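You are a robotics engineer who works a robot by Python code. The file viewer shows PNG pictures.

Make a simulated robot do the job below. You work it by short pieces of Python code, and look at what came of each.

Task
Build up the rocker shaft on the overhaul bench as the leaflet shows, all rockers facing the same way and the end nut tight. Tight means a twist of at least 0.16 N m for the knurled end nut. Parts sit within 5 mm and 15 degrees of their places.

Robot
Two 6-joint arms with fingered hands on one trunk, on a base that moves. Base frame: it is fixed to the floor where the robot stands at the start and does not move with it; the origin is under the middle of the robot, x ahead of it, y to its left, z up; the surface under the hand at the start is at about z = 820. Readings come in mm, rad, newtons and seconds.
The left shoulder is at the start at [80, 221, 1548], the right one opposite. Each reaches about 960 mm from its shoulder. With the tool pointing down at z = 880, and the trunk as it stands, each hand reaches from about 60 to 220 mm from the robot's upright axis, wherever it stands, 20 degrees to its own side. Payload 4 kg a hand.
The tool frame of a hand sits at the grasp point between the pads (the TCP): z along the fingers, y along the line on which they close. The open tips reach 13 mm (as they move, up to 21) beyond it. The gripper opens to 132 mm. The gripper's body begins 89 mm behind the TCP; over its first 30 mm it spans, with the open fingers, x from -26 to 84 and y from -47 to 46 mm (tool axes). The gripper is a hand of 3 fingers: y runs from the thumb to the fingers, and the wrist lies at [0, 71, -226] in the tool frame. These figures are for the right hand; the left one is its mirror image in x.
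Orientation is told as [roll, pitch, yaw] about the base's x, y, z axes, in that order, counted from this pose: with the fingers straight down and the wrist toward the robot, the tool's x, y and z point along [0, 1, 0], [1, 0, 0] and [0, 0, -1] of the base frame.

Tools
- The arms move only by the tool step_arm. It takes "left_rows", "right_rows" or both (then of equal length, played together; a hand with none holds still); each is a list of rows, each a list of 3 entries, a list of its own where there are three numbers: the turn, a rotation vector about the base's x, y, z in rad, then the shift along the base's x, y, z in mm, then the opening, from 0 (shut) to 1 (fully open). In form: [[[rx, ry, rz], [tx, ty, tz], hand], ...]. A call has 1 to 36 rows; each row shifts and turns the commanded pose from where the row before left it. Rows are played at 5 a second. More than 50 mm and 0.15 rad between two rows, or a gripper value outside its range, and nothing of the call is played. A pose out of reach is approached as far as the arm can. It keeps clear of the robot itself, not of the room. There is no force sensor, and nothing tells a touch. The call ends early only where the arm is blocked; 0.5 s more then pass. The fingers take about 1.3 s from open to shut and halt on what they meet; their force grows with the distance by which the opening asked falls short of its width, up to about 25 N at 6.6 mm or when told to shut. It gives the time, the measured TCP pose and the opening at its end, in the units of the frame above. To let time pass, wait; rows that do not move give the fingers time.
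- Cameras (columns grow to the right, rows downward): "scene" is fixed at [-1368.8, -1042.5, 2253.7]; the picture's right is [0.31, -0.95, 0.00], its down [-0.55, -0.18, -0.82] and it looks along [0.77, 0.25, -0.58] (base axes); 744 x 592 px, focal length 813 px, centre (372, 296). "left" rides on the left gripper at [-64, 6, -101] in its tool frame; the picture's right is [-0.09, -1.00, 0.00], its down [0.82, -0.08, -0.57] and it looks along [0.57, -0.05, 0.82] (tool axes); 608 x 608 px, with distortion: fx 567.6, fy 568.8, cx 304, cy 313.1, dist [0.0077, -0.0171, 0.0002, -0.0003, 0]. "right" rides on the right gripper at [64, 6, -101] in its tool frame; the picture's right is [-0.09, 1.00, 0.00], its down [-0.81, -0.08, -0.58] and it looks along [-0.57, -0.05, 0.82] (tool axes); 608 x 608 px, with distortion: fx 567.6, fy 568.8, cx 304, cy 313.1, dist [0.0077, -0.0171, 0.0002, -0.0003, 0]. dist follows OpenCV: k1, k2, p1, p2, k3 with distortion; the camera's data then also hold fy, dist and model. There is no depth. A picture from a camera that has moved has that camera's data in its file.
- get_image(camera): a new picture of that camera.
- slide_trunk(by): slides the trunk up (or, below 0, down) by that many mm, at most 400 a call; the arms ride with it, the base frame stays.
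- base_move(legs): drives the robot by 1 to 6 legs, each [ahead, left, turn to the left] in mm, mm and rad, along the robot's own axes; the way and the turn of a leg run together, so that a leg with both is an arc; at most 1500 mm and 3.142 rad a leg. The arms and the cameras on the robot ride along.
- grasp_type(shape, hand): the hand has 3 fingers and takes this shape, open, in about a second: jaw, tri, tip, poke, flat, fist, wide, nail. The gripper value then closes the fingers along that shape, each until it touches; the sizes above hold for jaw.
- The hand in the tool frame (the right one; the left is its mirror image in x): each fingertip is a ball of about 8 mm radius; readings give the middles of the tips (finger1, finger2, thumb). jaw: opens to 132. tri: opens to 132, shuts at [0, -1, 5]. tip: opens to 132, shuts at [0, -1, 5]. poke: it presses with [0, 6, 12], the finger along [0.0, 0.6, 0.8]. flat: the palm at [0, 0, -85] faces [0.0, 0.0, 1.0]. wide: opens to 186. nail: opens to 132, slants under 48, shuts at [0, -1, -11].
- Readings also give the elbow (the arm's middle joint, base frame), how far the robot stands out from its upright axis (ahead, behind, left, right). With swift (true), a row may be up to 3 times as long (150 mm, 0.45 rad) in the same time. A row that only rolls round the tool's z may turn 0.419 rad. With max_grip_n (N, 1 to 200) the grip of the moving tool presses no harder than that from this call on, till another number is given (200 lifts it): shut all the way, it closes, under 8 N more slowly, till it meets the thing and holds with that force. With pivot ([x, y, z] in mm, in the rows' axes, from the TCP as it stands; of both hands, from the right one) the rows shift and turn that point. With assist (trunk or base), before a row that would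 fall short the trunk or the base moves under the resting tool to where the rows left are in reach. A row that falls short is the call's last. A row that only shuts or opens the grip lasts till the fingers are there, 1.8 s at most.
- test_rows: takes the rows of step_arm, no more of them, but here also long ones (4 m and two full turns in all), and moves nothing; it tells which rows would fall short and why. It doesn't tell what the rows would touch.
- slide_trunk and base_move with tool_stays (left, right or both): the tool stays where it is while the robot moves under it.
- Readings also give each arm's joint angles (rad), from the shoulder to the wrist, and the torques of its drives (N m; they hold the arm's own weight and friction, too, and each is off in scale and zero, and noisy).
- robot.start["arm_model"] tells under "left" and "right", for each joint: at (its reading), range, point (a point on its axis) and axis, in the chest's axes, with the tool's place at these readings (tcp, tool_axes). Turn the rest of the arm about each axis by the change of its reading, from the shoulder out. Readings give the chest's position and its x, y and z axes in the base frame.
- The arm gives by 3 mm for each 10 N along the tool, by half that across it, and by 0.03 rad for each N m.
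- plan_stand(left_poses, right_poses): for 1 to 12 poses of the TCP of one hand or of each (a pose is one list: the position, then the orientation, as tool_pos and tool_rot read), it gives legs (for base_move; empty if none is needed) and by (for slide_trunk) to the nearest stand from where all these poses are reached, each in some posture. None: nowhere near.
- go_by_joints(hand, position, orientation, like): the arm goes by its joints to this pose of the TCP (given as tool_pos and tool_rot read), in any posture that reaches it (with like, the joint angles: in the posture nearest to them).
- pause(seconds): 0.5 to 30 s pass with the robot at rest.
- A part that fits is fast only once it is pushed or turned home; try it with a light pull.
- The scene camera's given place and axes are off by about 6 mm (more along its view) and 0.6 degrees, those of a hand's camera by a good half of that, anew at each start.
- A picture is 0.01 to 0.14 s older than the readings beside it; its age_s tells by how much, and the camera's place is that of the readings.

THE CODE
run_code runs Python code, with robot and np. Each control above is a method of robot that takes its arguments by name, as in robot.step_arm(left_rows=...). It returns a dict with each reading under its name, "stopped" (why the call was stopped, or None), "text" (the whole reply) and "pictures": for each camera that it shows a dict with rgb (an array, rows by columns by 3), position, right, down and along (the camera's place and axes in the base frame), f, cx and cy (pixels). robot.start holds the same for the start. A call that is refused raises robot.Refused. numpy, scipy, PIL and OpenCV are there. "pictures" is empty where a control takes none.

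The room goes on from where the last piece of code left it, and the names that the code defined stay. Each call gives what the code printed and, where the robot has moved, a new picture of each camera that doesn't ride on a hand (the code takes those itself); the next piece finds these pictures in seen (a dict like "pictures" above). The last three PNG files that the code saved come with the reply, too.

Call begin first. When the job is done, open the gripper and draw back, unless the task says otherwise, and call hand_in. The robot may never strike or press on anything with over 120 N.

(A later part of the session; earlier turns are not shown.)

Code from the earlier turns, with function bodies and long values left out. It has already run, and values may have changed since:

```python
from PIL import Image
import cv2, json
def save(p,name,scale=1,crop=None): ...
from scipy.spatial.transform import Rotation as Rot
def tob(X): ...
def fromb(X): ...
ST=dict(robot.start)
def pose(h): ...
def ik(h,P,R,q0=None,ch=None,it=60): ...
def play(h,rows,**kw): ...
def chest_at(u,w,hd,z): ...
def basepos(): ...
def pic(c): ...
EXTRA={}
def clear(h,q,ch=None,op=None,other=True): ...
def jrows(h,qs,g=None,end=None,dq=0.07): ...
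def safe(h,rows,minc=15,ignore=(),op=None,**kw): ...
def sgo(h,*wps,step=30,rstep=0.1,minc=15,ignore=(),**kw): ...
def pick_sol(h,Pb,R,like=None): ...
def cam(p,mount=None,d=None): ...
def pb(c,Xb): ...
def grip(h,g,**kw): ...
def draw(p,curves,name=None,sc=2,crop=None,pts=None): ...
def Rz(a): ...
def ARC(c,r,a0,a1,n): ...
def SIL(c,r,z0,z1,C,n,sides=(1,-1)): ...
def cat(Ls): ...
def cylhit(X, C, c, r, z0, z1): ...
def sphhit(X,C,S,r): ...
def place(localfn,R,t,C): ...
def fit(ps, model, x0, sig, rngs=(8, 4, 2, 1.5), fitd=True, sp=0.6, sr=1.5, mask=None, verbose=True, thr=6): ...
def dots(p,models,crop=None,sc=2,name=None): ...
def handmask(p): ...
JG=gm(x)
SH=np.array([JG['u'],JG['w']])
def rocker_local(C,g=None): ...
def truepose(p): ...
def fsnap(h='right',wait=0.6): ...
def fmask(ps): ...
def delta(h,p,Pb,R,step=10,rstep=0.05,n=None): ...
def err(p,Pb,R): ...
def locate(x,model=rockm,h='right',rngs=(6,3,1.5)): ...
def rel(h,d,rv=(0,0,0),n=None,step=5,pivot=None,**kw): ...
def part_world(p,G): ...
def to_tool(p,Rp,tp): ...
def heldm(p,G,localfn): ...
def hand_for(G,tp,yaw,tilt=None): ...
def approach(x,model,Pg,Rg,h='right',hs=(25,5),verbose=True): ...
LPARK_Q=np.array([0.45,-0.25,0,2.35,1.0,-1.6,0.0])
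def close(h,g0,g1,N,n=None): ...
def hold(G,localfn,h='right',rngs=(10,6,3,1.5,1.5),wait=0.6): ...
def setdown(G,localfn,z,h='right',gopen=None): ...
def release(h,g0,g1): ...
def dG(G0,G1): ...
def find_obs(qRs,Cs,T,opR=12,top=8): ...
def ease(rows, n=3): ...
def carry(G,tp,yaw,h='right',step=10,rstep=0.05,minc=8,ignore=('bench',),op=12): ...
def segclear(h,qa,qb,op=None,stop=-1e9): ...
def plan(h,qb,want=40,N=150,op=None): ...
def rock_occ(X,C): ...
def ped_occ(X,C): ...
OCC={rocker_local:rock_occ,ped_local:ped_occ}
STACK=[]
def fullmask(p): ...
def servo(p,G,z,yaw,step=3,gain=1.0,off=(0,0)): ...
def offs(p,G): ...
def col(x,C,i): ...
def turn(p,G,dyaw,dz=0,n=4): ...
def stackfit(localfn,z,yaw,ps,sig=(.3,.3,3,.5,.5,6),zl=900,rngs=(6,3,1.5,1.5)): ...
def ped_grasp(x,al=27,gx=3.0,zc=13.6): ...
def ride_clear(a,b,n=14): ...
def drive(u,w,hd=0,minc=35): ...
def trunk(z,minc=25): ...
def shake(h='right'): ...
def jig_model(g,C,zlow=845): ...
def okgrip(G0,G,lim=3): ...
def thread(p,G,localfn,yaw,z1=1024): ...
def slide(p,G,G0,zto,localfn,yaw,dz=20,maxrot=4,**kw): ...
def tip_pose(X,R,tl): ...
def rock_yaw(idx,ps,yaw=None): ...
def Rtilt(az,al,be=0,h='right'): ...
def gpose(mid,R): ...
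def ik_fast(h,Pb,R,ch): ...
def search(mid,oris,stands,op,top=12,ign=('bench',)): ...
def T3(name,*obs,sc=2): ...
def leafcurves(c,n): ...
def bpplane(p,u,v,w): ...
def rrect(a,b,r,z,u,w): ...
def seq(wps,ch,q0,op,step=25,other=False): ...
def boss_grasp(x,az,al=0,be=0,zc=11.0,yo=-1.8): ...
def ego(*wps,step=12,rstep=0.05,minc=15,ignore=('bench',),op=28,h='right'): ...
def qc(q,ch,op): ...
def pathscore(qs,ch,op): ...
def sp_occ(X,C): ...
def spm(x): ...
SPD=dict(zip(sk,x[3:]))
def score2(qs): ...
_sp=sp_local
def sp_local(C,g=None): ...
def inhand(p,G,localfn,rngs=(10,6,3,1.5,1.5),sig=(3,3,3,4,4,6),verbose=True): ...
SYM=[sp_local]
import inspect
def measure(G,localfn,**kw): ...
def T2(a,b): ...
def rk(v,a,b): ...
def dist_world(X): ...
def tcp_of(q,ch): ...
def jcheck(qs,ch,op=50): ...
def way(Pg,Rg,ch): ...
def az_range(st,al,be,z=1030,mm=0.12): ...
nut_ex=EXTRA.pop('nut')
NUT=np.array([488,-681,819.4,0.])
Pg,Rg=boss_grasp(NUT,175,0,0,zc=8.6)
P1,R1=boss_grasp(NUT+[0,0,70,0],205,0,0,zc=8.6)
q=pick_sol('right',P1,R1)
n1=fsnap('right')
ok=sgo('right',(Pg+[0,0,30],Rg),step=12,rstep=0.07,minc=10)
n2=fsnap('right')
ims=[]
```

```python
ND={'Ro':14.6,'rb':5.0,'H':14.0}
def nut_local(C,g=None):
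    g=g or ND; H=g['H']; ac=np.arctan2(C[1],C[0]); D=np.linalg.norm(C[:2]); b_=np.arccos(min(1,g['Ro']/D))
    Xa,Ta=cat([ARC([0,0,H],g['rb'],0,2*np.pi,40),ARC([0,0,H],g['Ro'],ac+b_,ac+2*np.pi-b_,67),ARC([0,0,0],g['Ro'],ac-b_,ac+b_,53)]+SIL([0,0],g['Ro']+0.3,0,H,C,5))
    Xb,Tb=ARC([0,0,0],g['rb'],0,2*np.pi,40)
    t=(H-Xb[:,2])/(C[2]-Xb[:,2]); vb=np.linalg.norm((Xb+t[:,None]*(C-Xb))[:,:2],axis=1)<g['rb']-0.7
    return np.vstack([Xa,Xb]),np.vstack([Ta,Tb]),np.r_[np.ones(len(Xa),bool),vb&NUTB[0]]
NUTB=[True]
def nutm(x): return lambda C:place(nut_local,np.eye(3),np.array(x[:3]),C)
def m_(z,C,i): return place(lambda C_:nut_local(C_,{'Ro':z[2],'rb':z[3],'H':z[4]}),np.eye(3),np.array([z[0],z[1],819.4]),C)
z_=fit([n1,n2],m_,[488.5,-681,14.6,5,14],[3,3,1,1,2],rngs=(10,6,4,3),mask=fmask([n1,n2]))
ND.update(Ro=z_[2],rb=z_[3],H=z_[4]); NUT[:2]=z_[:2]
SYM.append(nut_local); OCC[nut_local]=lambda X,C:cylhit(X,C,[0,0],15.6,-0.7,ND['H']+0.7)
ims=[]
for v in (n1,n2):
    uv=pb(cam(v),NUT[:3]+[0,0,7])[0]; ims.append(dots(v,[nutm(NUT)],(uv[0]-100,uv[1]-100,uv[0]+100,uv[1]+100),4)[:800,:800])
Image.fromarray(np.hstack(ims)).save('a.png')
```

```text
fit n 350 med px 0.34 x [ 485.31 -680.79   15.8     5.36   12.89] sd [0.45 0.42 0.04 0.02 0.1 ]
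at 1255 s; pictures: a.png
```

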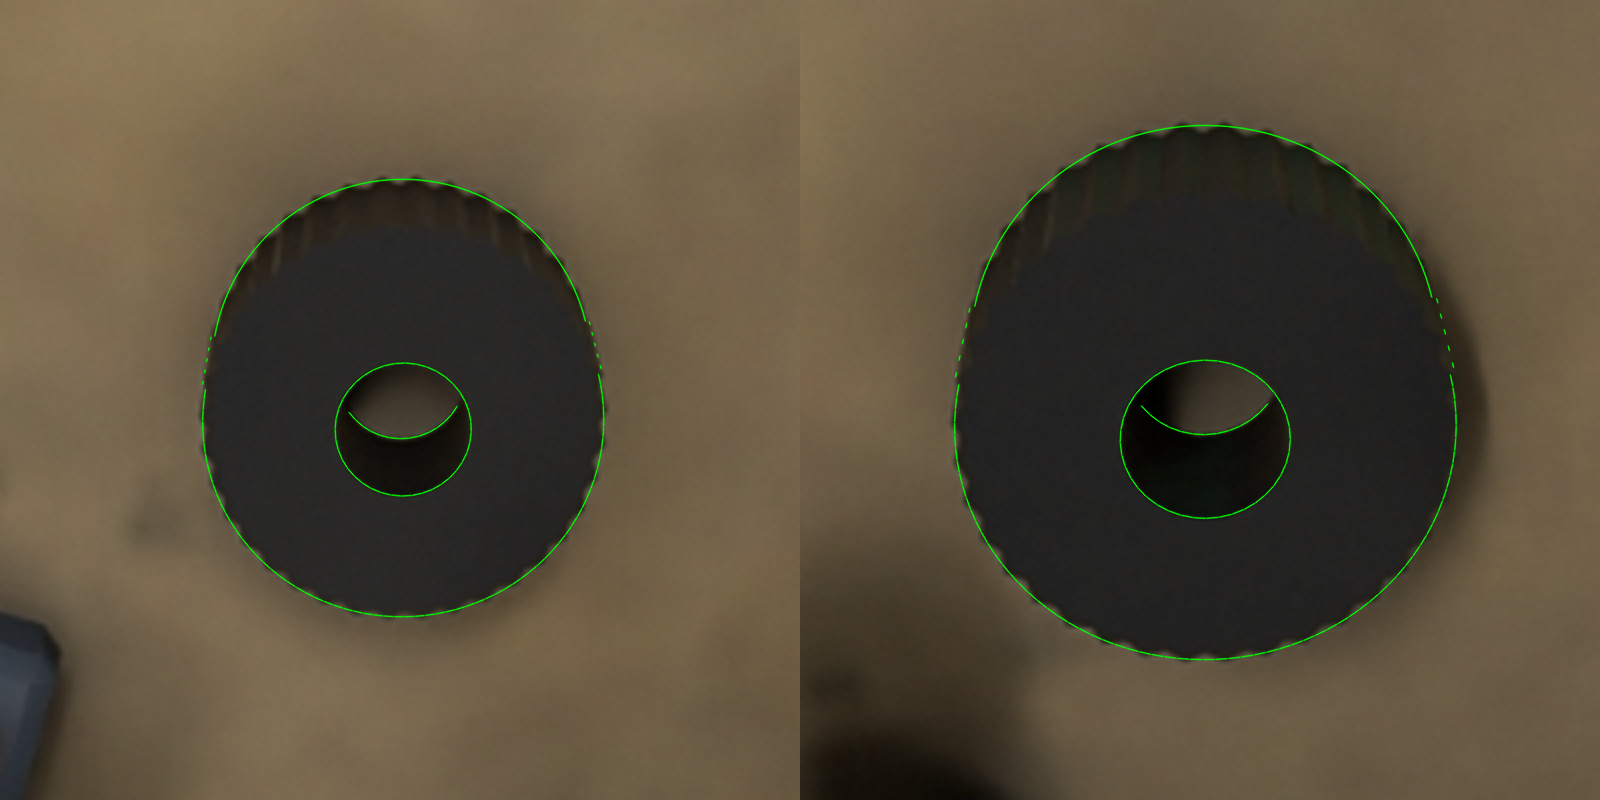

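```python
EXTRA.pop('nut',None)
x=NUT.copy()
Pg,Rg=boss_grasp(x,175,0,0,zc=8.5)
p=approach(x,nutm,Pg,Rg,hs=(30,7))
e=err(p,Pg,Rg)[0]
if abs(e[2])>0.7:
    rel('right',e*[0.4,0.4,0.8],n=1); p=locate(x,nutm)
G=to_tool(p,np.eye(3),x[:3]); T_=(p['tips']-G[1])@G[0]; print('tips',np.round(T_,1).tolist())
dots(p,[nutm(x)],sc=1.2,name='b.png')
close('right',0.36,0.16,14)
p,G=hold(G,nut_local); G0=G
rel('right',[0,0,12],n=5)
p,G=hold(G,nut_local); print(dG(G0,G))
dots(p,[heldm(p,G,nut_local)],sc=2.5,crop=(150,110,480,440),name='a.png')
```

```text
d [ 0.68  0.76 -0.7  -0.55 -0.48  0.  ] err (array([ 0.21, -1.04, -6.23]), array([-0.17,  0.21,  0.07]))
d [ 0.29 -0.61 -0.22 -0.67 -0.7  -0.01] err (array([-0.28,  1.11, -1.19]), array([-0.07,  0.08,  0.07]))
tips [[-8.8, 30.3, 8.9], [15.2, 28.6, 9.7], [-3.3, -35.6, 10.6]]
part at [ 485.57 -680.28  819.71] yaw -0.0 tilt(u,w) [0.29 0.21] | n 143 open 29.4 tips [[-10.0, 19.0, 9.1], [13.7, 17.1, 9.5], [-1.9, -21.8, 12.1]]
part at [ 486.58 -680.57  829.73] yaw 0.0 tilt(u,w) [0.23 0.74] | n 141 open 29.4 tips [[-10.0, 19.0, 9.3], [13.7, 17.1, 9.7], [-1.9, -21.9, 12.0]]
in-hand change: rot [-0.38 -0.03 -0.  ] deg, shift [-0.03 -0.05 -0.06]
at 1266 s; pictures: scene, b.png, a.png
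```

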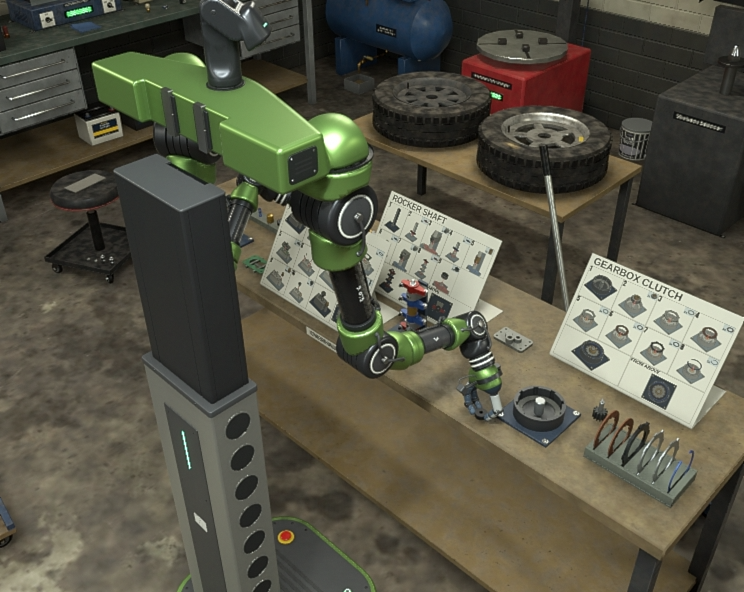

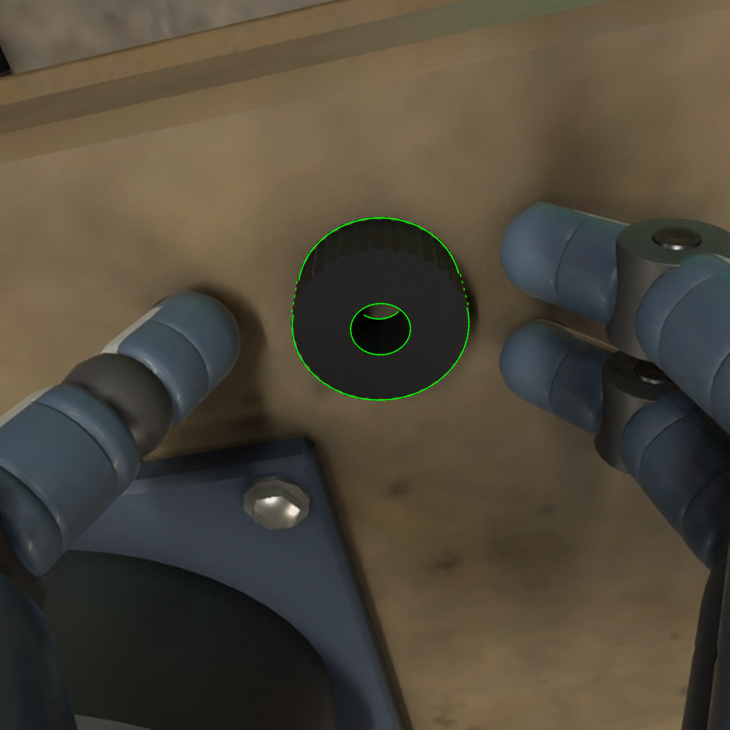

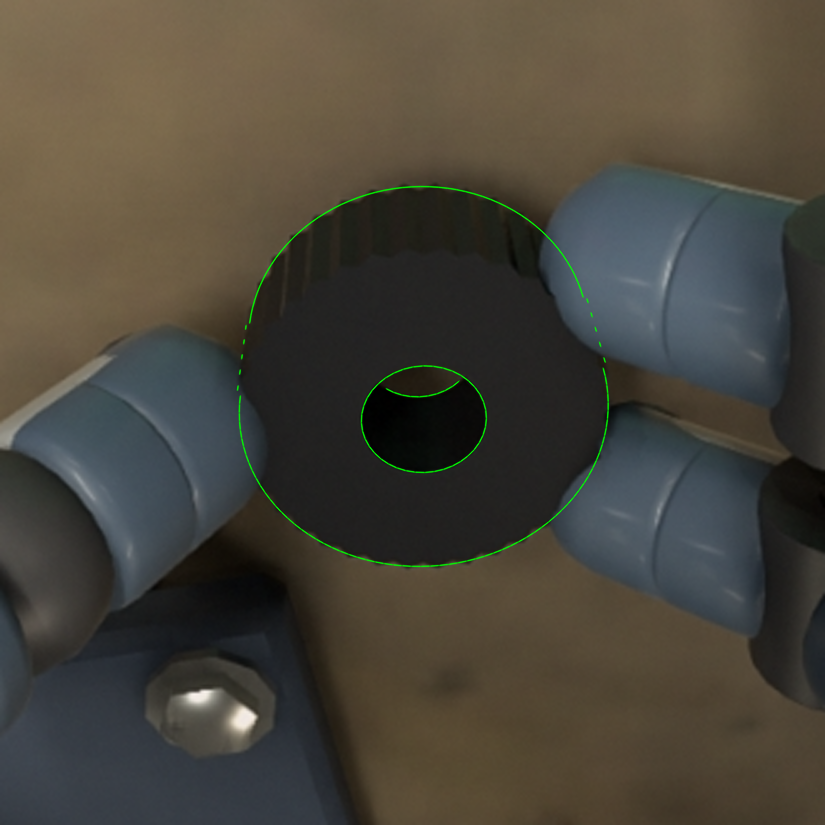

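```python
G0=G
ok=carry(G,[545,-590,827],0,op=29,step=8)
p,G,x=setdown(G,nut_local,819.4); print(x,dG(G0,G))
release('right',0.19,0.29)
x[3]=0
p=fsnap('right'); x=fit([p],lambda x_,C,i:nutm(x_)(C),np.array(x),[2,2,.01,.01],rngs=(5,3,2),mask=fmask([p]))
Pg,Rg=boss_grasp(x,175,0,-2.5,zc=8.0)
play('right',delta('right',p,Pg,Rg,n=4))
for k in range(3):
    p=locate(x,nutm,rngs=(5,3,2)); G=to_tool(p,np.eye(3),x[:3]); T_=(p['tips']-G[1])@G[0]; e=err(p,Pg,Rg); print('tips',np.round(T_,1).tolist(),e)
    if T_[:,2].mean()<8.6: break
    rel('right',[0.5*e[0][0],0.5*e[0][1],-0.8],n=1)
close('right',0.29,0.16,14)
p,G=hold(G,nut_local); G0=G
dots(p,[heldm(p,G,nut_local)],sc=2.5,crop=(150,110,480,440),name='a.png')
```

```text
right n 18 q [-0.15  0.32  0.92 -0.66 -1.46 -1.17] err 0.1 mar 0.54 jump 0.03 {'bench': 7, 'clutch': 36}
part at [ 542.75 -590.01  828.5 ] yaw -0.1 tilt(u,w) [ 0.33 -0.08] | n 141 open 29.4 tips [[-10.0, 18.9, 9.1], [13.8, 17.1, 9.6], [-1.9, -21.9, 12.0]]
part at [ 543.12 -589.99  821.81] yaw -0.0 tilt(u,w) [0.19 0.37] | n 135 open 29.4 tips [[-9.9, 18.9, 9.1], [13.8, 17.1, 9.6], [-1.8, -21.9, 11.9]]
part at [ 543.11 -590.51  819.57] yaw -0.1 tilt(u,w) [ 0.28 -0.07] | n 140 open 29.4 tips [[-9.9, 18.9, 8.8], [13.9, 17.1, 9.3], [-1.8, -21.9, 11.9]]
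[ 543.11 -590.51  819.4    -0.05] in-hand change: rot [0.45 0.21 0.  ] deg, shift [-0.16  0.15  0.28]
fit n 160 med px 0.34 x [ 543.26 -590.56  819.4     0.  ] sd [0.58 0.58 0.01 0.01]
tips [[-9.7, 28.4, 11.3], [15.0, 25.8, 11.1], [-2.0, -26.8, 9.5]] (array([-0.64, -1.89, -2.46]), array([0.16, 0.18, 0.17]))
tips [[-9.6, 27.9, 11.6], [15.1, 25.3, 11.4], [-1.7, -28.7, 10.1]] (array([-0.77, -1.38, -2.77]), array([0.22, 0.24, 0.08]))
tips [[-9.5, 26.8, 11.4], [15.2, 24.2, 11.3], [-2.7, -29.7, 10.4]] (array([-0.87, -0.31, -2.67]), array([0.35, 0.31, 0.09]))
part at [ 542.93 -593.01  819.94] yaw -0.0 tilt(u,w) [0.31 0.06] | n 145 open 30.7 tips [[-9.8, 19.4, 10.3], [13.7, 17.0, 9.9], [-2.0, -21.7, 10.2]]
at 1283 s; pictures: scene, a.png
```

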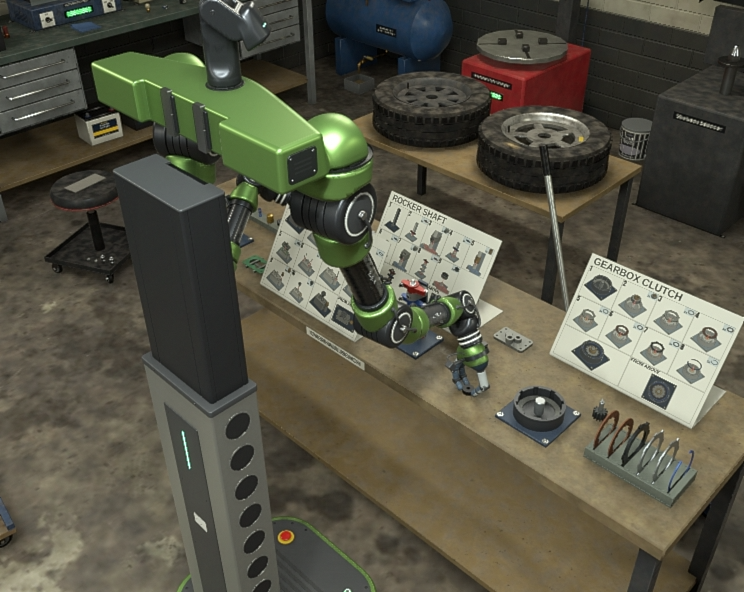

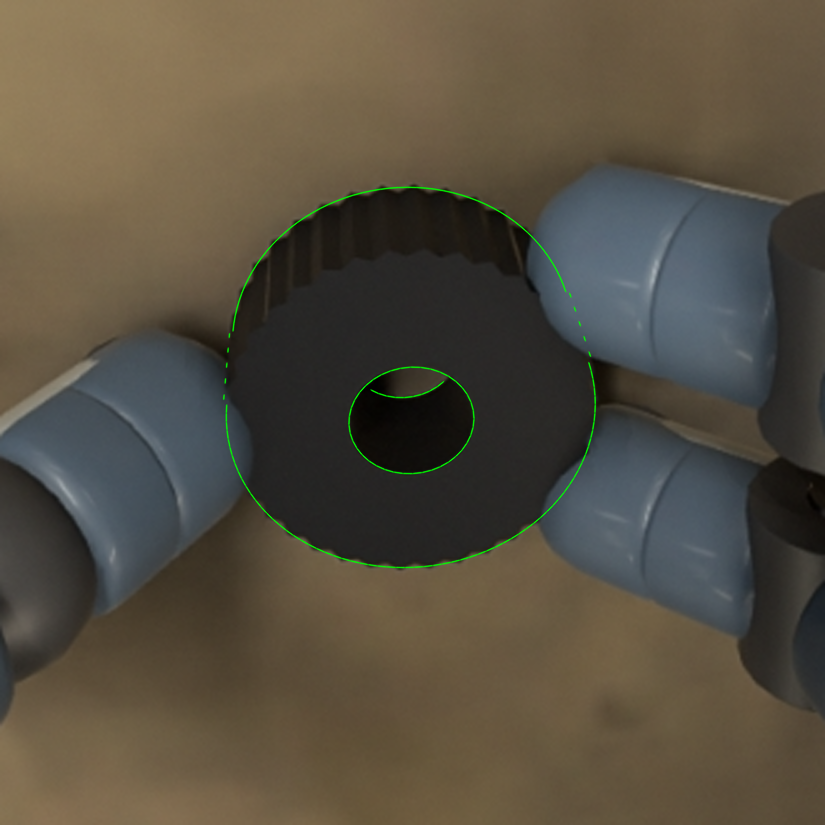

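```python
rel('right',[0,0,11],n=6)
p,G=hold(G,nut_local); print(dG(G0,G)); G0=G
shake(); p,G=hold(G,nut_local); print(dG(G0,G))
ok=carry(G,[560,-560,832],45,op=29,step=8)
p,G=hold(G,nut_local); print(dG(G0,G))
dots(p,[heldm(p,G,nut_local)],sc=2.5,crop=(150,110,480,440),name='a.png')
print(G)
for st in [(17,-381,0,1585),(0,-330,0,1585),(-20,-280,0,1585),(-40,-260,0,1585)]:
    print(st,[(t,az_range(st,*t,z=z_)) for t in [(0,-2.5)] for z_ in (1036,1024)])
```

```text
part at [ 542.27 -592.24  826.31] yaw -0.1 tilt(u,w) [ 0.46 -0.54] | n 136 open 29.8 tips [[-10.0, 19.3, 10.7], [13.6, 16.9, 10.2], [-2.1, -21.8, 10.7]]
in-hand change: rot [ 0.21 -0.1   0.  ] deg, shift [ 0.13  0.14 -0.42]
part at [ 542.98 -592.55  826.  ] yaw -0.0 tilt(u,w) [ 0.47 -0.52] | n 140 open 29.8 tips [[-10.0, 19.3, 10.7], [13.6, 16.9, 10.2], [-2.1, -21.8, 10.7]]
in-hand change: rot [-0.01 -0.03  0.  ] deg, shift [ 0.01 -0.01  0.01]
right n 20 q [-0.18  0.21  1.1  -0.66 -1.05 -1.82] err 0.1 mar 0.56 jump 0.04 {'bench': 6, 'clutch': 58}
part at [ 557.6  -559.03  831.69] yaw 45.1 tilt(u,w) [-1.57 -0.08] | n 142 open 29.2 tips [[-10.3, 19.1, 9.8], [14.3, 16.7, 10.3], [-1.9, -22.1, 10.3]]
in-hand change: rot [-1.13 -1.21  0.  ] deg, shift [0.07 0.12 0.04]
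(array([[-1.  ,  0.09,  0.01],
       [ 0.09,  0.99,  0.06],
       [-0.01,  0.06, -1.  ]]), array([ 0.11,  1.  , 13.45]))
(17, -381, 0, 1585) [((0, -2.5), ([285, 185], 31)), ((0, -2.5), ([285, 180], 30))]
(0, -330, 0, 1585) [((0, -2.5), ([275, 180], 31)), ((0, -2.5), ([280, 175], 30))]
(-20, -280, 0, 1585) [((0, -2.5), ([270, 175], 31)), ((0, -2.5), ([270, 170], 30))]
(-40, -260, 0, 1585) [((0, -2.5), ([270, 165], 31)), ((0, -2.5), ([270, 160], 30))]
at 1293 s; pictures: scene, a.png
```

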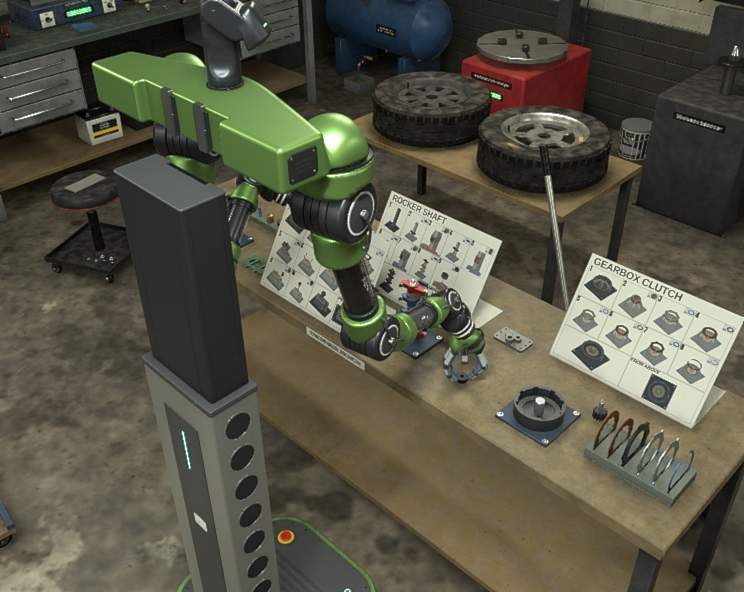

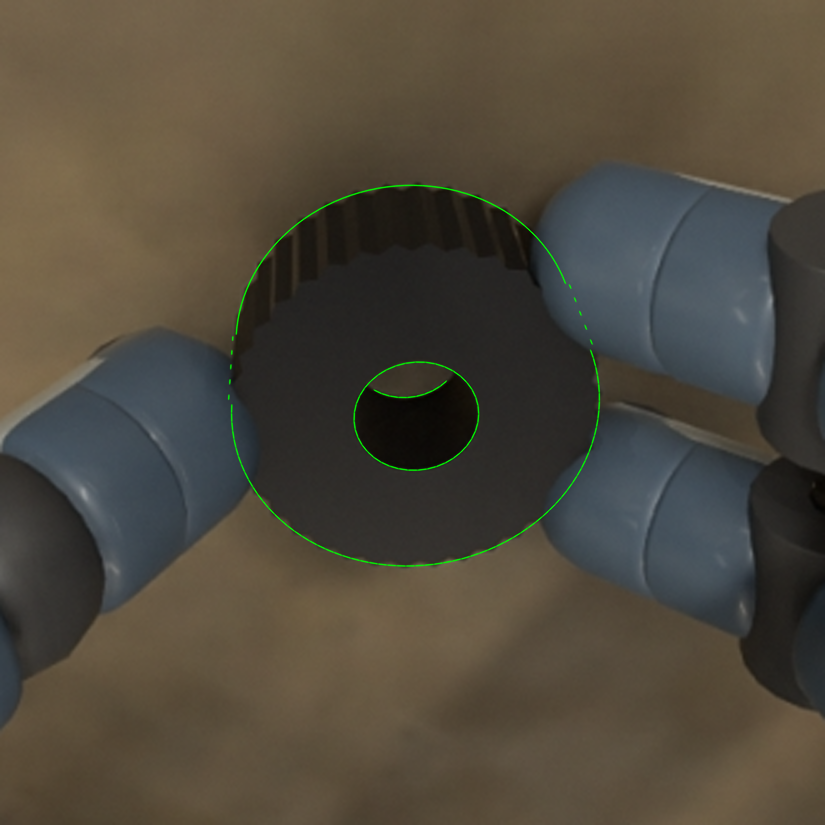

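```python
G0=G
ok=carry(G,[600,-580,850],60,op=29,step=8) and trunk(1584) and drive(-10,-300,0)
p,G=hold(G,nut_local); print(dG(G0,G))
qRs=[]
for yw in (93,70,45,20,3):
    for z in (1030,1016):
        Pt,Rt=hand_for(G,[SH[0],SH[1],z],yw); qRs.append(pick_sol('right',Pt,Rt))
print(np.array(qRs))
Cs=[(SH[0]+r*np.cos(np.radians(a)),SH[1]+r*np.sin(np.radians(a)),z) for a in (140,155,170) for r in (230,290) for z in (1020,1060,1110)]
out=find_obs(qRs,Cs,(SH[0],SH[1],1015),opR=46)
```

```text
right n 11 q [-0.11  0.29  1.05 -0.54 -0.91 -2.18] err 0.1 mar 0.82 jump 0.05 {'bench': 11}
chest [-157.2, -344.5, 1581.2] None
{'r:bench': 57, 'r:jig': 80, 'r:stack': 71}
base [ -16.8 -296.9   -0.1] None
part at [ 571.97 -498.58  875.5 ] yaw 60.1 tilt(u,w) [0.8  1.03] | n 140 open 27.5 tips [[-10.4, 19.1, 9.9], [14.5, 17.5, 10.2], [-2.6, -22.6, 9.7]]
in-hand change: rot [0.46 1.41 0.01] deg, shift [-0.13  0.08 -0.59]
[[-0.35  0.36  0.    1.41 -0.24 -1.17 -2.72]
 [-0.35  0.36  0.    1.37 -0.25 -1.13 -2.71]
 [-0.39  0.4   0.    1.36 -0.47 -1.31 -2.29]
 [-0.39  0.4   0.    1.32 -0.48 -1.27 -2.27]
 [-0.41  0.46  0.    1.26 -0.61 -1.52 -1.88]
 [-0.41  0.46  0.    1.22 -0.62 -1.48 -1.85]
 [-0.42  0.54  0.    1.13 -0.65 -1.74 -1.5 ]
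 [-0.42  0.54  0.    1.09 -0.64 -1.71 -1.47]
 [-0.41  0.6   0.    1.03 -0.61 -1.88 -1.23]
 [-0.41  0.6   0.    0.99 -0.6  -1.84 -1.21]]
106 (np.float64(336.341697021876), np.float64(-215.55896684540517), 1110) 0 [-0.16 -0.29  1.38  2.02 -1.15 -0.89] 0.84 [   5.  233. -370.]
98 (np.float64(336.341697021876), np.float64(-215.55896684540517), 1020) 30 [-0.01 -0.03  0.89  1.77 -1.35 -1.57] 0.65 [ 103.  222. -376.]
98 (np.float64(313.5767068889641), np.float64(-287.76029122679824), 1020) 30 [-0.39 -0.14  1.01  2.29 -0.92 -1.8 ] 0.57 [  61.  228. -376.]
95 (np.float64(336.341697021876), np.float64(-215.55896684540517), 1110) 30 [ 0.02 -0.28  1.53  1.46 -1.28 -0.89] 0.73 [  10.  221. -371.]
94 (np.float64(336.341697021876), np.float64(-215.55896684540517), 1020) -150 [-0.94 -0.23  1.56 -1.59 -1.35 -0.63] 0.66 [  47.  261. -374.]
94 (np.float64(336.341697021876), np.float64(-215.55896684540517), 1060) 30 [ 0.   -0.17  1.22  1.63 -1.29 -1.25] 0.72 [  51.  222. -376.]
93 (np.float64(313.5767068889641), np.float64(-287.76029122679824), 1060) 30 [-0.4  -0.27  1.31  2.09 -0.75 -1.45] 0.78 [  16.  247. -371.]
90 (np.float64(336.341697021876), np.float64(-215.55896684540517), 1060) 0 [-0.18 -0.12  0.98  2.18 -1.35 -1.23] 0.65 [  70.  223. -377.]
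at 1300 s; pictures: scene
```

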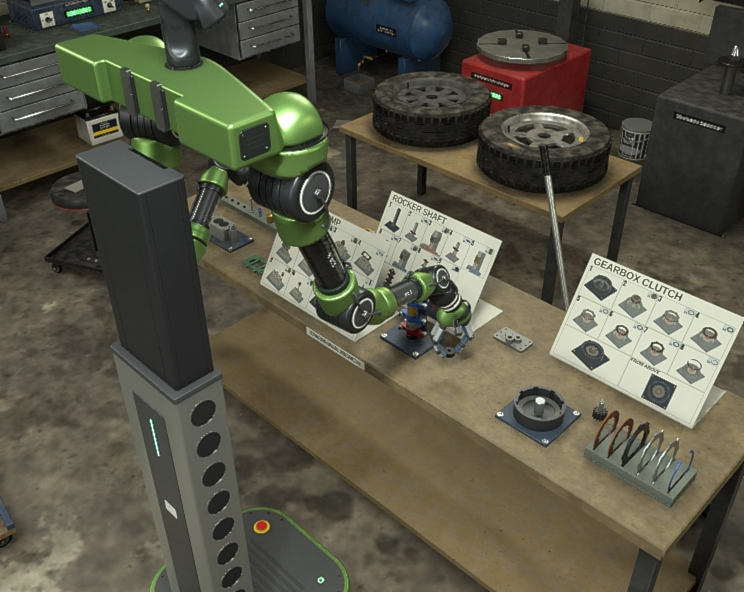

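```python
Cs=[(round(SH[0]+r*np.cos(np.radians(a))),round(SH[1]+r*np.sin(np.radians(a))),1035) for a in (145,152,160) for r in (200,225)]
out=find_obs(qRs,Cs,(SH[0],SH[1],1000),opR=46,top=10)
```

```text
38 (388, -261, 1035) 30 [-0.16  0.    0.96  1.82 -1.1  -1.38] 0.91 [ 114.  216. -375.]
37 (401, -232, 1035) 30 [-0.05  0.1   0.84  1.66 -1.3  -1.37] 0.7 [ 149.  219. -369.]
34 (401, -232, 1035) -150 [-0.8  -0.1   1.52 -1.51 -1.14 -0.85] 0.86 [  75.  223. -377.]
34 (388, -261, 1035) 0 [-0.33  0.16  0.53  2.4  -1.35 -1.48] 0.46 [ 166.  191. -364.]
at 1300 s; pictures: none, as the robot has not moved
```

```python
LOBS3_Q=out[0][3]
G0=G; YN=92
ok=safe('left',jrows('left',plan('left',LOBS3_Q)),25)
for tp_,yw in [([590,-470,940],80),([595,-440,1042],YN)]:
    ok=ok and carry(G,tp_,yw,op=29,step=9)
    if not ok: break
    p,G=hold(G,nut_local); print(dG(G0,G))
    if not okgrip(G0,G): print('grip changed'); ok=False; break
if ok:
    ok=carry(G,[SH[0],SH[1],1036],YN,step=8,op=29)
    p,G=measure(G,nut_local); print(dG(G0,G), ST['right_opening'])
    save(p['l'],'b.png',1.3)
```

```text
plan clearance 51 via 0
left n 21 q [-0.16  0.    0.96  1.82 -1.1  -1.38] err 0.0 mar 0.26 jump 0.07 {'gp': 51}
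right n 13 q [-0.12  0.26  1.3  -0.27 -0.96 -2.66] err 0.1 mar 0.34 jump 0.05 {'stack': 56, 'bench': 56}
part at [ 589.65 -471.75  940.28] yaw 79.8 tilt(u,w) [0.02 0.15] | n 130 open 27.5 tips [[-10.5, 19.1, 10.1], [14.4, 17.5, 10.4], [-2.7, -22.6, 9.9]]
in-hand change: rot [0.01 0.04 0.  ] deg, shift [ 0.1  -0.   -0.18]
right n 16 q [-0.16  0.28  1.56 -0.13 -1.21 -2.92] err 0.0 mar 0.09 jump 0.03 {'stack': 41}
part at [ 595.21 -439.31 1040.12] yaw 92.0 tilt(u,w) [0.13 0.  ] | n 128 open 27.5 tips [[-10.5, 19.1, 10.1], [14.4, 17.5, 10.4], [-2.7, -22.6, 9.9]]
in-hand change: rot [0.08 0.04 0.  ] deg, shift [ 0.11  0.   -0.22]
right n 17 q [-0.35  0.36  1.43 -0.25 -1.19 -2.7 ] err 0.1 mar 0.09 jump 0.02 {'shaft': 18, 'stack': 20, 'post': 38}
off shaft [0.23 1.01] z 1035.58 yaw 92.1 tilt [-0.3  -0.25] | n [161, 97] tips [[-10.3, 19.1, 9.8], [14.6, 17.5, 10.1], [-2.5, -22.6, 9.5]]
in-hand change: rot [-0.08  0.09 -0.04] deg, shift [-0.1  -0.03  0.13] 27.5
at 1317 s; pictures: scene, a.png, b.png
```

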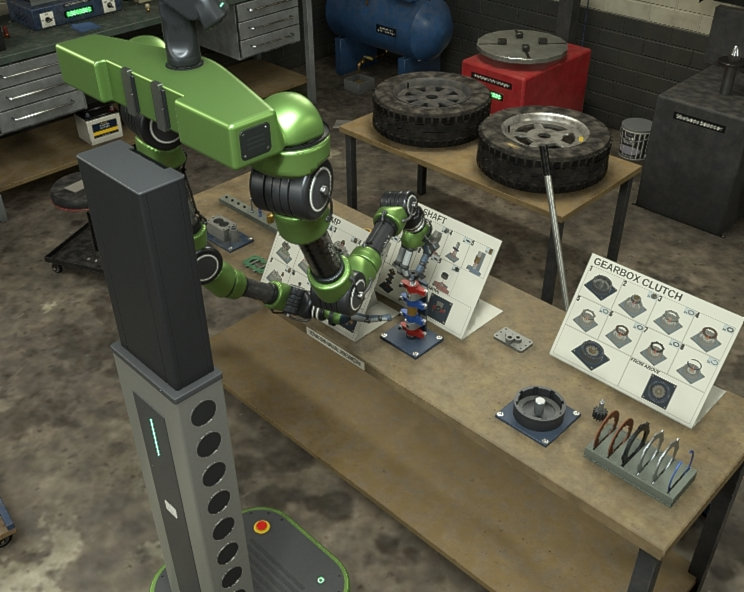

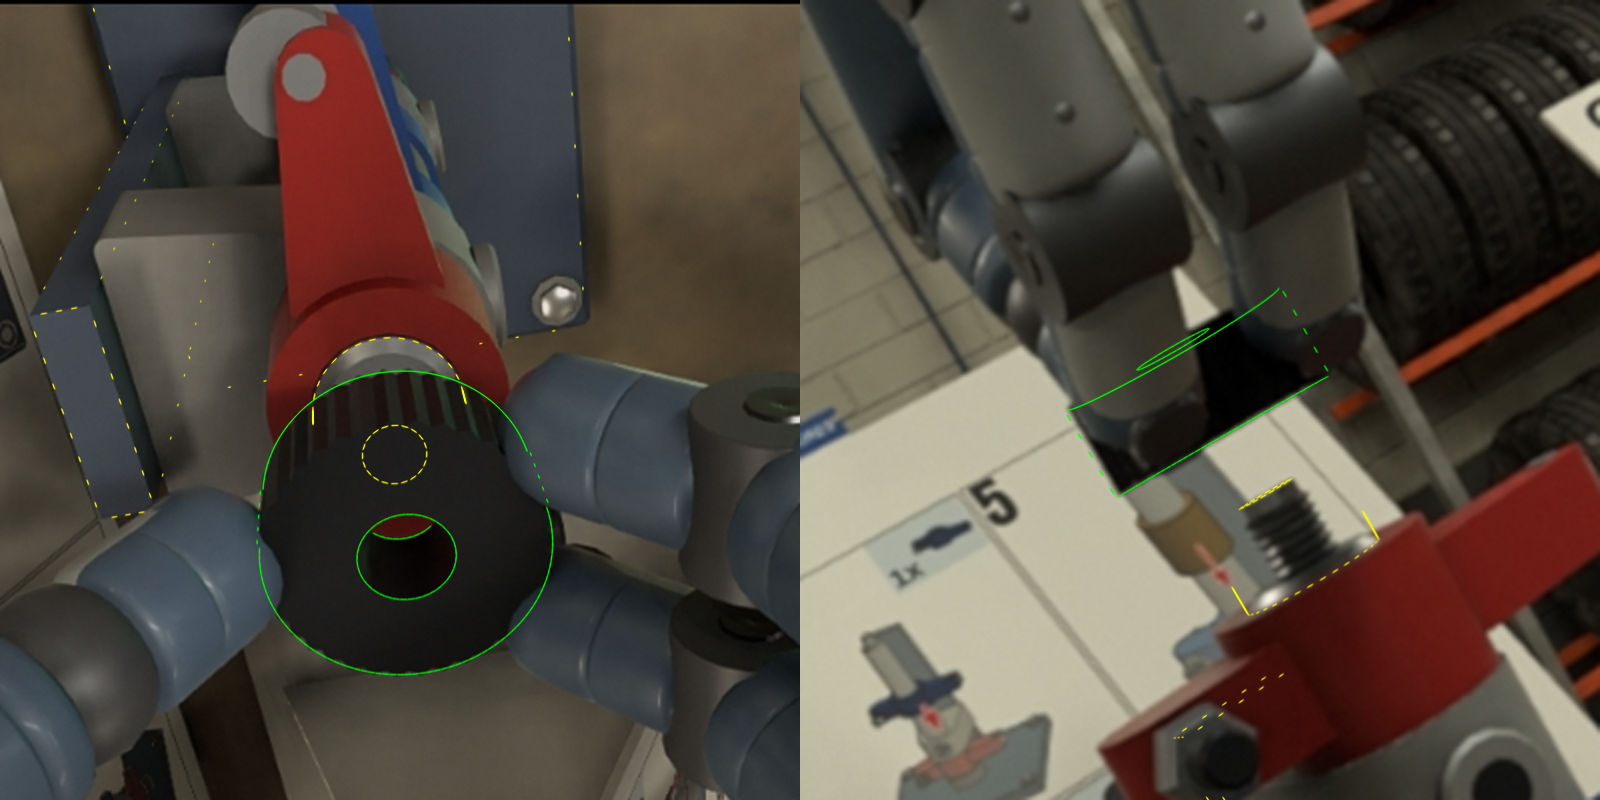

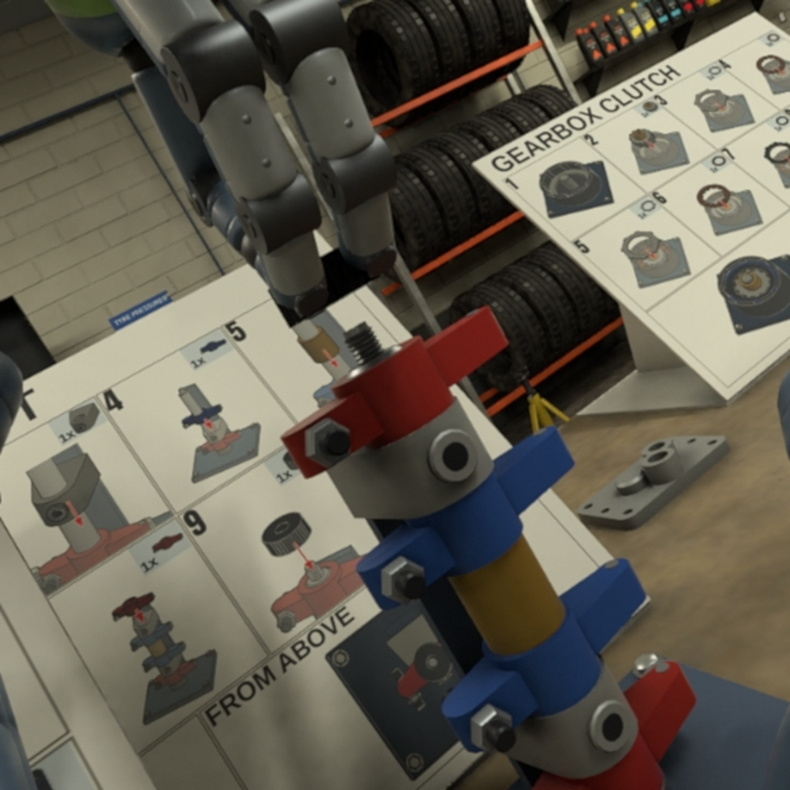

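```python
def stud_model(C):
    Ls=SIL(SH,4.65,1016.5,1024,C,14)+SIL(SH,4.2,1025.0,1026.3,C,2)
    X,T_=cat(Ls); return X,T_,np.full(len(X),C[2]<1060)
NP={}
def nmeas(G=None,guess=None,name='a.png',rngs=(6,3,2,1.5),wait=0.6,sig=(1.5,1.5,2,2,2,0.01),verbose=True):
    p=fsnap('right',wait); p['op']=float(0.5*(p['tips'][0,1]+p['tips'][1,1])-p['tips'][2,1]-16)
    l=pic('left'); l['op']=ST['left_opening']; cam(l); ps=[p,l]
    if 'ld' in NP: l['d']=NP['ld'].copy()
    if G is not None: Rp,tp=part_world(p,G)
    else: Rp,tp=np.eye(3),np.array([SH[0],SH[1],guess])
    f_,Rr,tr=STACK[6]
    def pp(x): return Rot.from_rotvec(np.radians(x[3:6])).as_matrix()@Rp,tp+x[:3]
    def rp(x): return Rz(np.radians(x[6]))@Rr,np.array([SH[0]+x[7],SH[1]+x[8],tr[2]])
    def parts(x,C): return [place(nut_local,*pp(x),C),place(rocker_local,*rp(x),C),jig_model(JG,C,1013),stud_model(C)]
    ns=np.cumsum([len(a[0]) for a in parts(np.zeros(9),np.array([400.,-300,1100]))])
    def m(x,C,i):
        P_=parts(x,C); return np.vstack([a[0] for a in P_]),np.vstack([a[1] for a in P_]),np.concatenate([a[2] for a in P_])
    def mask(X,C,i):
        S,r=handmask(ps[i]); h=sphhit(X,C,S,r-0.5)
        if i==1: S,r=handmask(p); h|=sphhit(X,C,S,r-2)
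        na=ns[0]
        h[na:]|=OCC[nut_local]((X[na:]-tp)@Rp,Rp.T@(C-tp))
        for f2,R_,t_ in STACK: h[ns[1]:ns[2]]|=OCC[f2]((X[ns[1]:ns[2]]-t_)@R_,R_.T@(C-t_))&(X[ns[1]:ns[2],2]<1014.5)
        h[ns[1]:ns[2]]|=(X[ns[1]:ns[2],2]>1005)&(X[ns[1]:ns[2],2]<1020)
        h[na:ns[1]]|=cylhit(X[na:ns[1]],C,SH,9.3,820,1015.4)|cylhit(X[na:ns[1]],C,SH,5.3,820,1027)
        if i==1: h[:40]=True; h[na-40:na]=True; h[na:na+32]=True
        if tp[2]<1027: h[na-40:na]=True
        return h
    x=fit(ps,m,np.zeros(9),list(sig)+[1.5,.3,.3],rngs=rngs,mask=mask,verbose=False,sp=0.8,sr=2.5)
    NP['ld']=l['d']; Rp,tp=pp(x); Rr2,_=rp(x); STACK[6]=(f_,Rr2,tr); G=to_tool(p,Rp,tp); p['l']=l; p['nut']=(Rp,tp)
    Pt,Rt=truepose(p); xb=tob(Rt[:,0]); p['az']=np.degrees(np.arctan2(xb[1],xb[0]))%360; p['ryaw']=np.degrees(np.arctan2(Rr2[1,0],Rr2[0,0]))
    p['T']=(p['tips']-G[1])@G[0]
    if verbose: print('nut off %s z %.2f tilt %s | az %.1f rocker %.1f | n %s open %.1f tipz %s'%(tp[:2]-SH,tp[2],np.degrees(Rp[:2,2]),p['az'],p['ryaw'],[len(q['E']) for q in ps],ST['right_opening'],np.round(p['T'][:,2],1)))
    if name:
        ims=[]
        for q in ps:
            uv=pb(cam(q),tp+[0,0,3])[0]; w_=160 if q is p else 80
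            im=dots(q,[lambda C:place(nut_local,Rp,tp,C),lambda C:place(rocker_local,*rp(np.r_[x[:6],x[6],x[7:]]),C),stud_model],crop=(uv[0]-w_,uv[1]-w_,uv[0]+w_,uv[1]+w_),sc=2.5 if q is p else 5)
            ims.append(cv2.resize(im,(800,800)))
        Image.fromarray(np.hstack(ims)).save(name)
    return p,G
p,G=nmeas(G)
servo(p,G,1029,YN); p,G=nmeas(G)
for k in range(4):
    o,z,t=offs(p,G)
    if np.linalg.norm(o)<0.45 and np.linalg.norm(t)<0.8: break
    if np.linalg.norm(t)>0.7: servo(p,G,1028.5,YN)
    else: rel('right',[-0.7*o[0],-0.7*o[1],0.6*(1028.3-z)],n=1)
    p,G=nmeas(G)
```

```text
nut off [0.16 0.82] z 1035.65 tilt [-0.38 -0.24] | az 267.1 rocker -85.8 | n [255, 212] open 27.5 tipz [ 9.8 10.1  9.5]
nut off [ 0.04 -0.28] z 1029.44 tilt [ 0.25 -0.  ] | az 267.0 rocker -85.9 | n [222, 211] open 27.5 tipz [ 9.8 10.   9.6]
at 1319 s; pictures: scene, a.png
```

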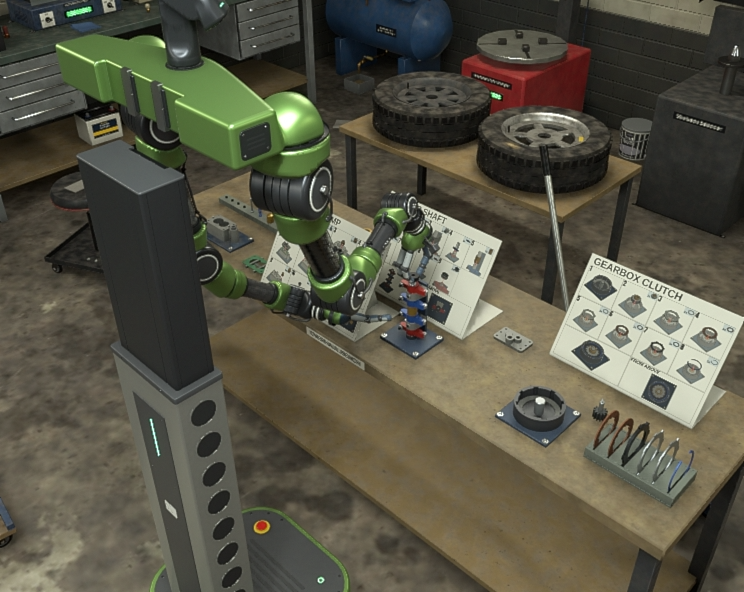

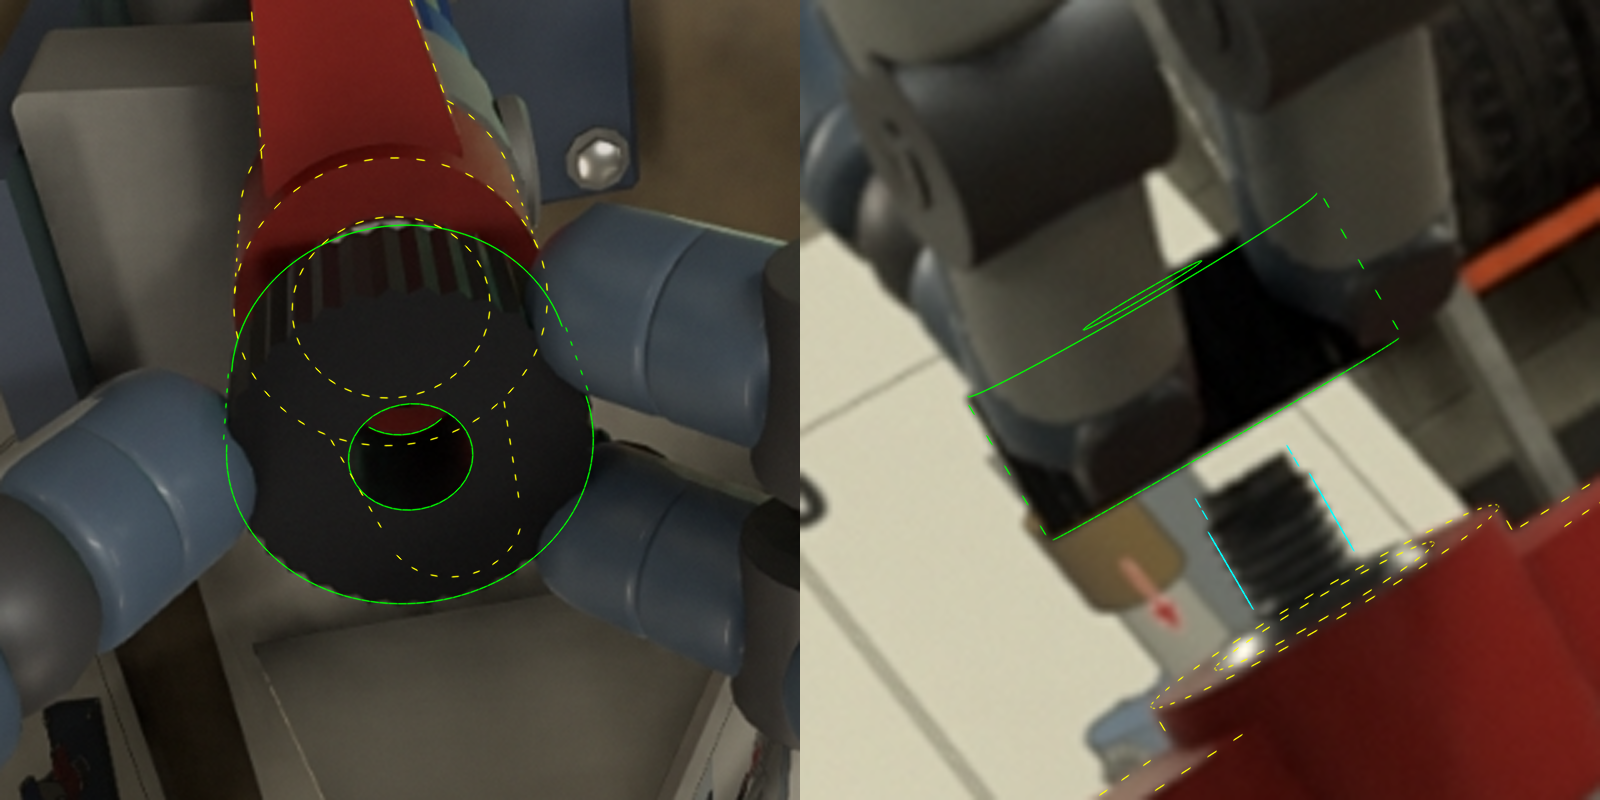

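```python
G0=G
zc=offs(p,G)[1]; log=[]
for dz in (-2.5,-1.8,-1.5,-1.5):
    o,z,t=offs(p,G)
    rel('right',[-0.4*o[0],-0.4*o[1],dz],n=3); zc+=dz
    p,G=nmeas(G); print('   commanded',round(zc,1),dG(G0,G),p['tq'])
    if offs(p,G)[1]>zc+1.6 or np.linalg.norm(offs(p,G)[2])>2.5: break
```

```text
nut off [-0.14  0.09] z 1027.55 tilt [ 0.85 -0.62] | az 267.0 rocker -86.0 | n [242, 200] open 27.5 tipz [9.5 9.9 9.6]
   commanded 1026.9 in-hand change: rot [ 0.56 -0.66 -0.01] deg, shift [-0.07 -0.07  0.23] [ 0.06 16.51  0.14  5.54 -0.22  0.51 -0.17]
nut off [-0.51  0.48] z 1025.82 tilt [ 0.56 -0.58] | az 267.0 rocker -86.0 | n [226, 198] open 27.5 tipz [ 9.6 10.   9.5]
   commanded 1025.1 in-hand change: rot [ 0.28 -0.59 -0.01] deg, shift [-0.03 -0.12  0.16] [ 0.03 16.41  0.45  4.96 -0.18  0.55 -0.12]
nut off [0.22 0.04] z 1024.02 tilt [ 0.34 -0.29] | az 266.9 rocker -86.0 | n [219, 172] open 27.5 tipz [ 9.6 10.1  9.4]
   commanded 1023.6 in-hand change: rot [ 0.07 -0.34  0.02] deg, shift [-0.13 -0.18  0.25] [-0.46 15.93  0.31  5.79 -0.25  0.64 -0.15]
nut off [-0.12  0.31] z 1022.93 tilt [ 0.09 -0.3 ] | az 267.0 rocker -86.0 | n [216, 188] open 27.5 tipz [ 9.8 10.3  9.5]
   commanded 1022.1 in-hand change: rot [-0.16 -0.31  0.03] deg, shift [-0.   -0.23  0.06] [-0.38 16.77 -0.12  4.63 -0.25  0.63 -0.1 ]
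at 1325 s; pictures: scene, a.png
```

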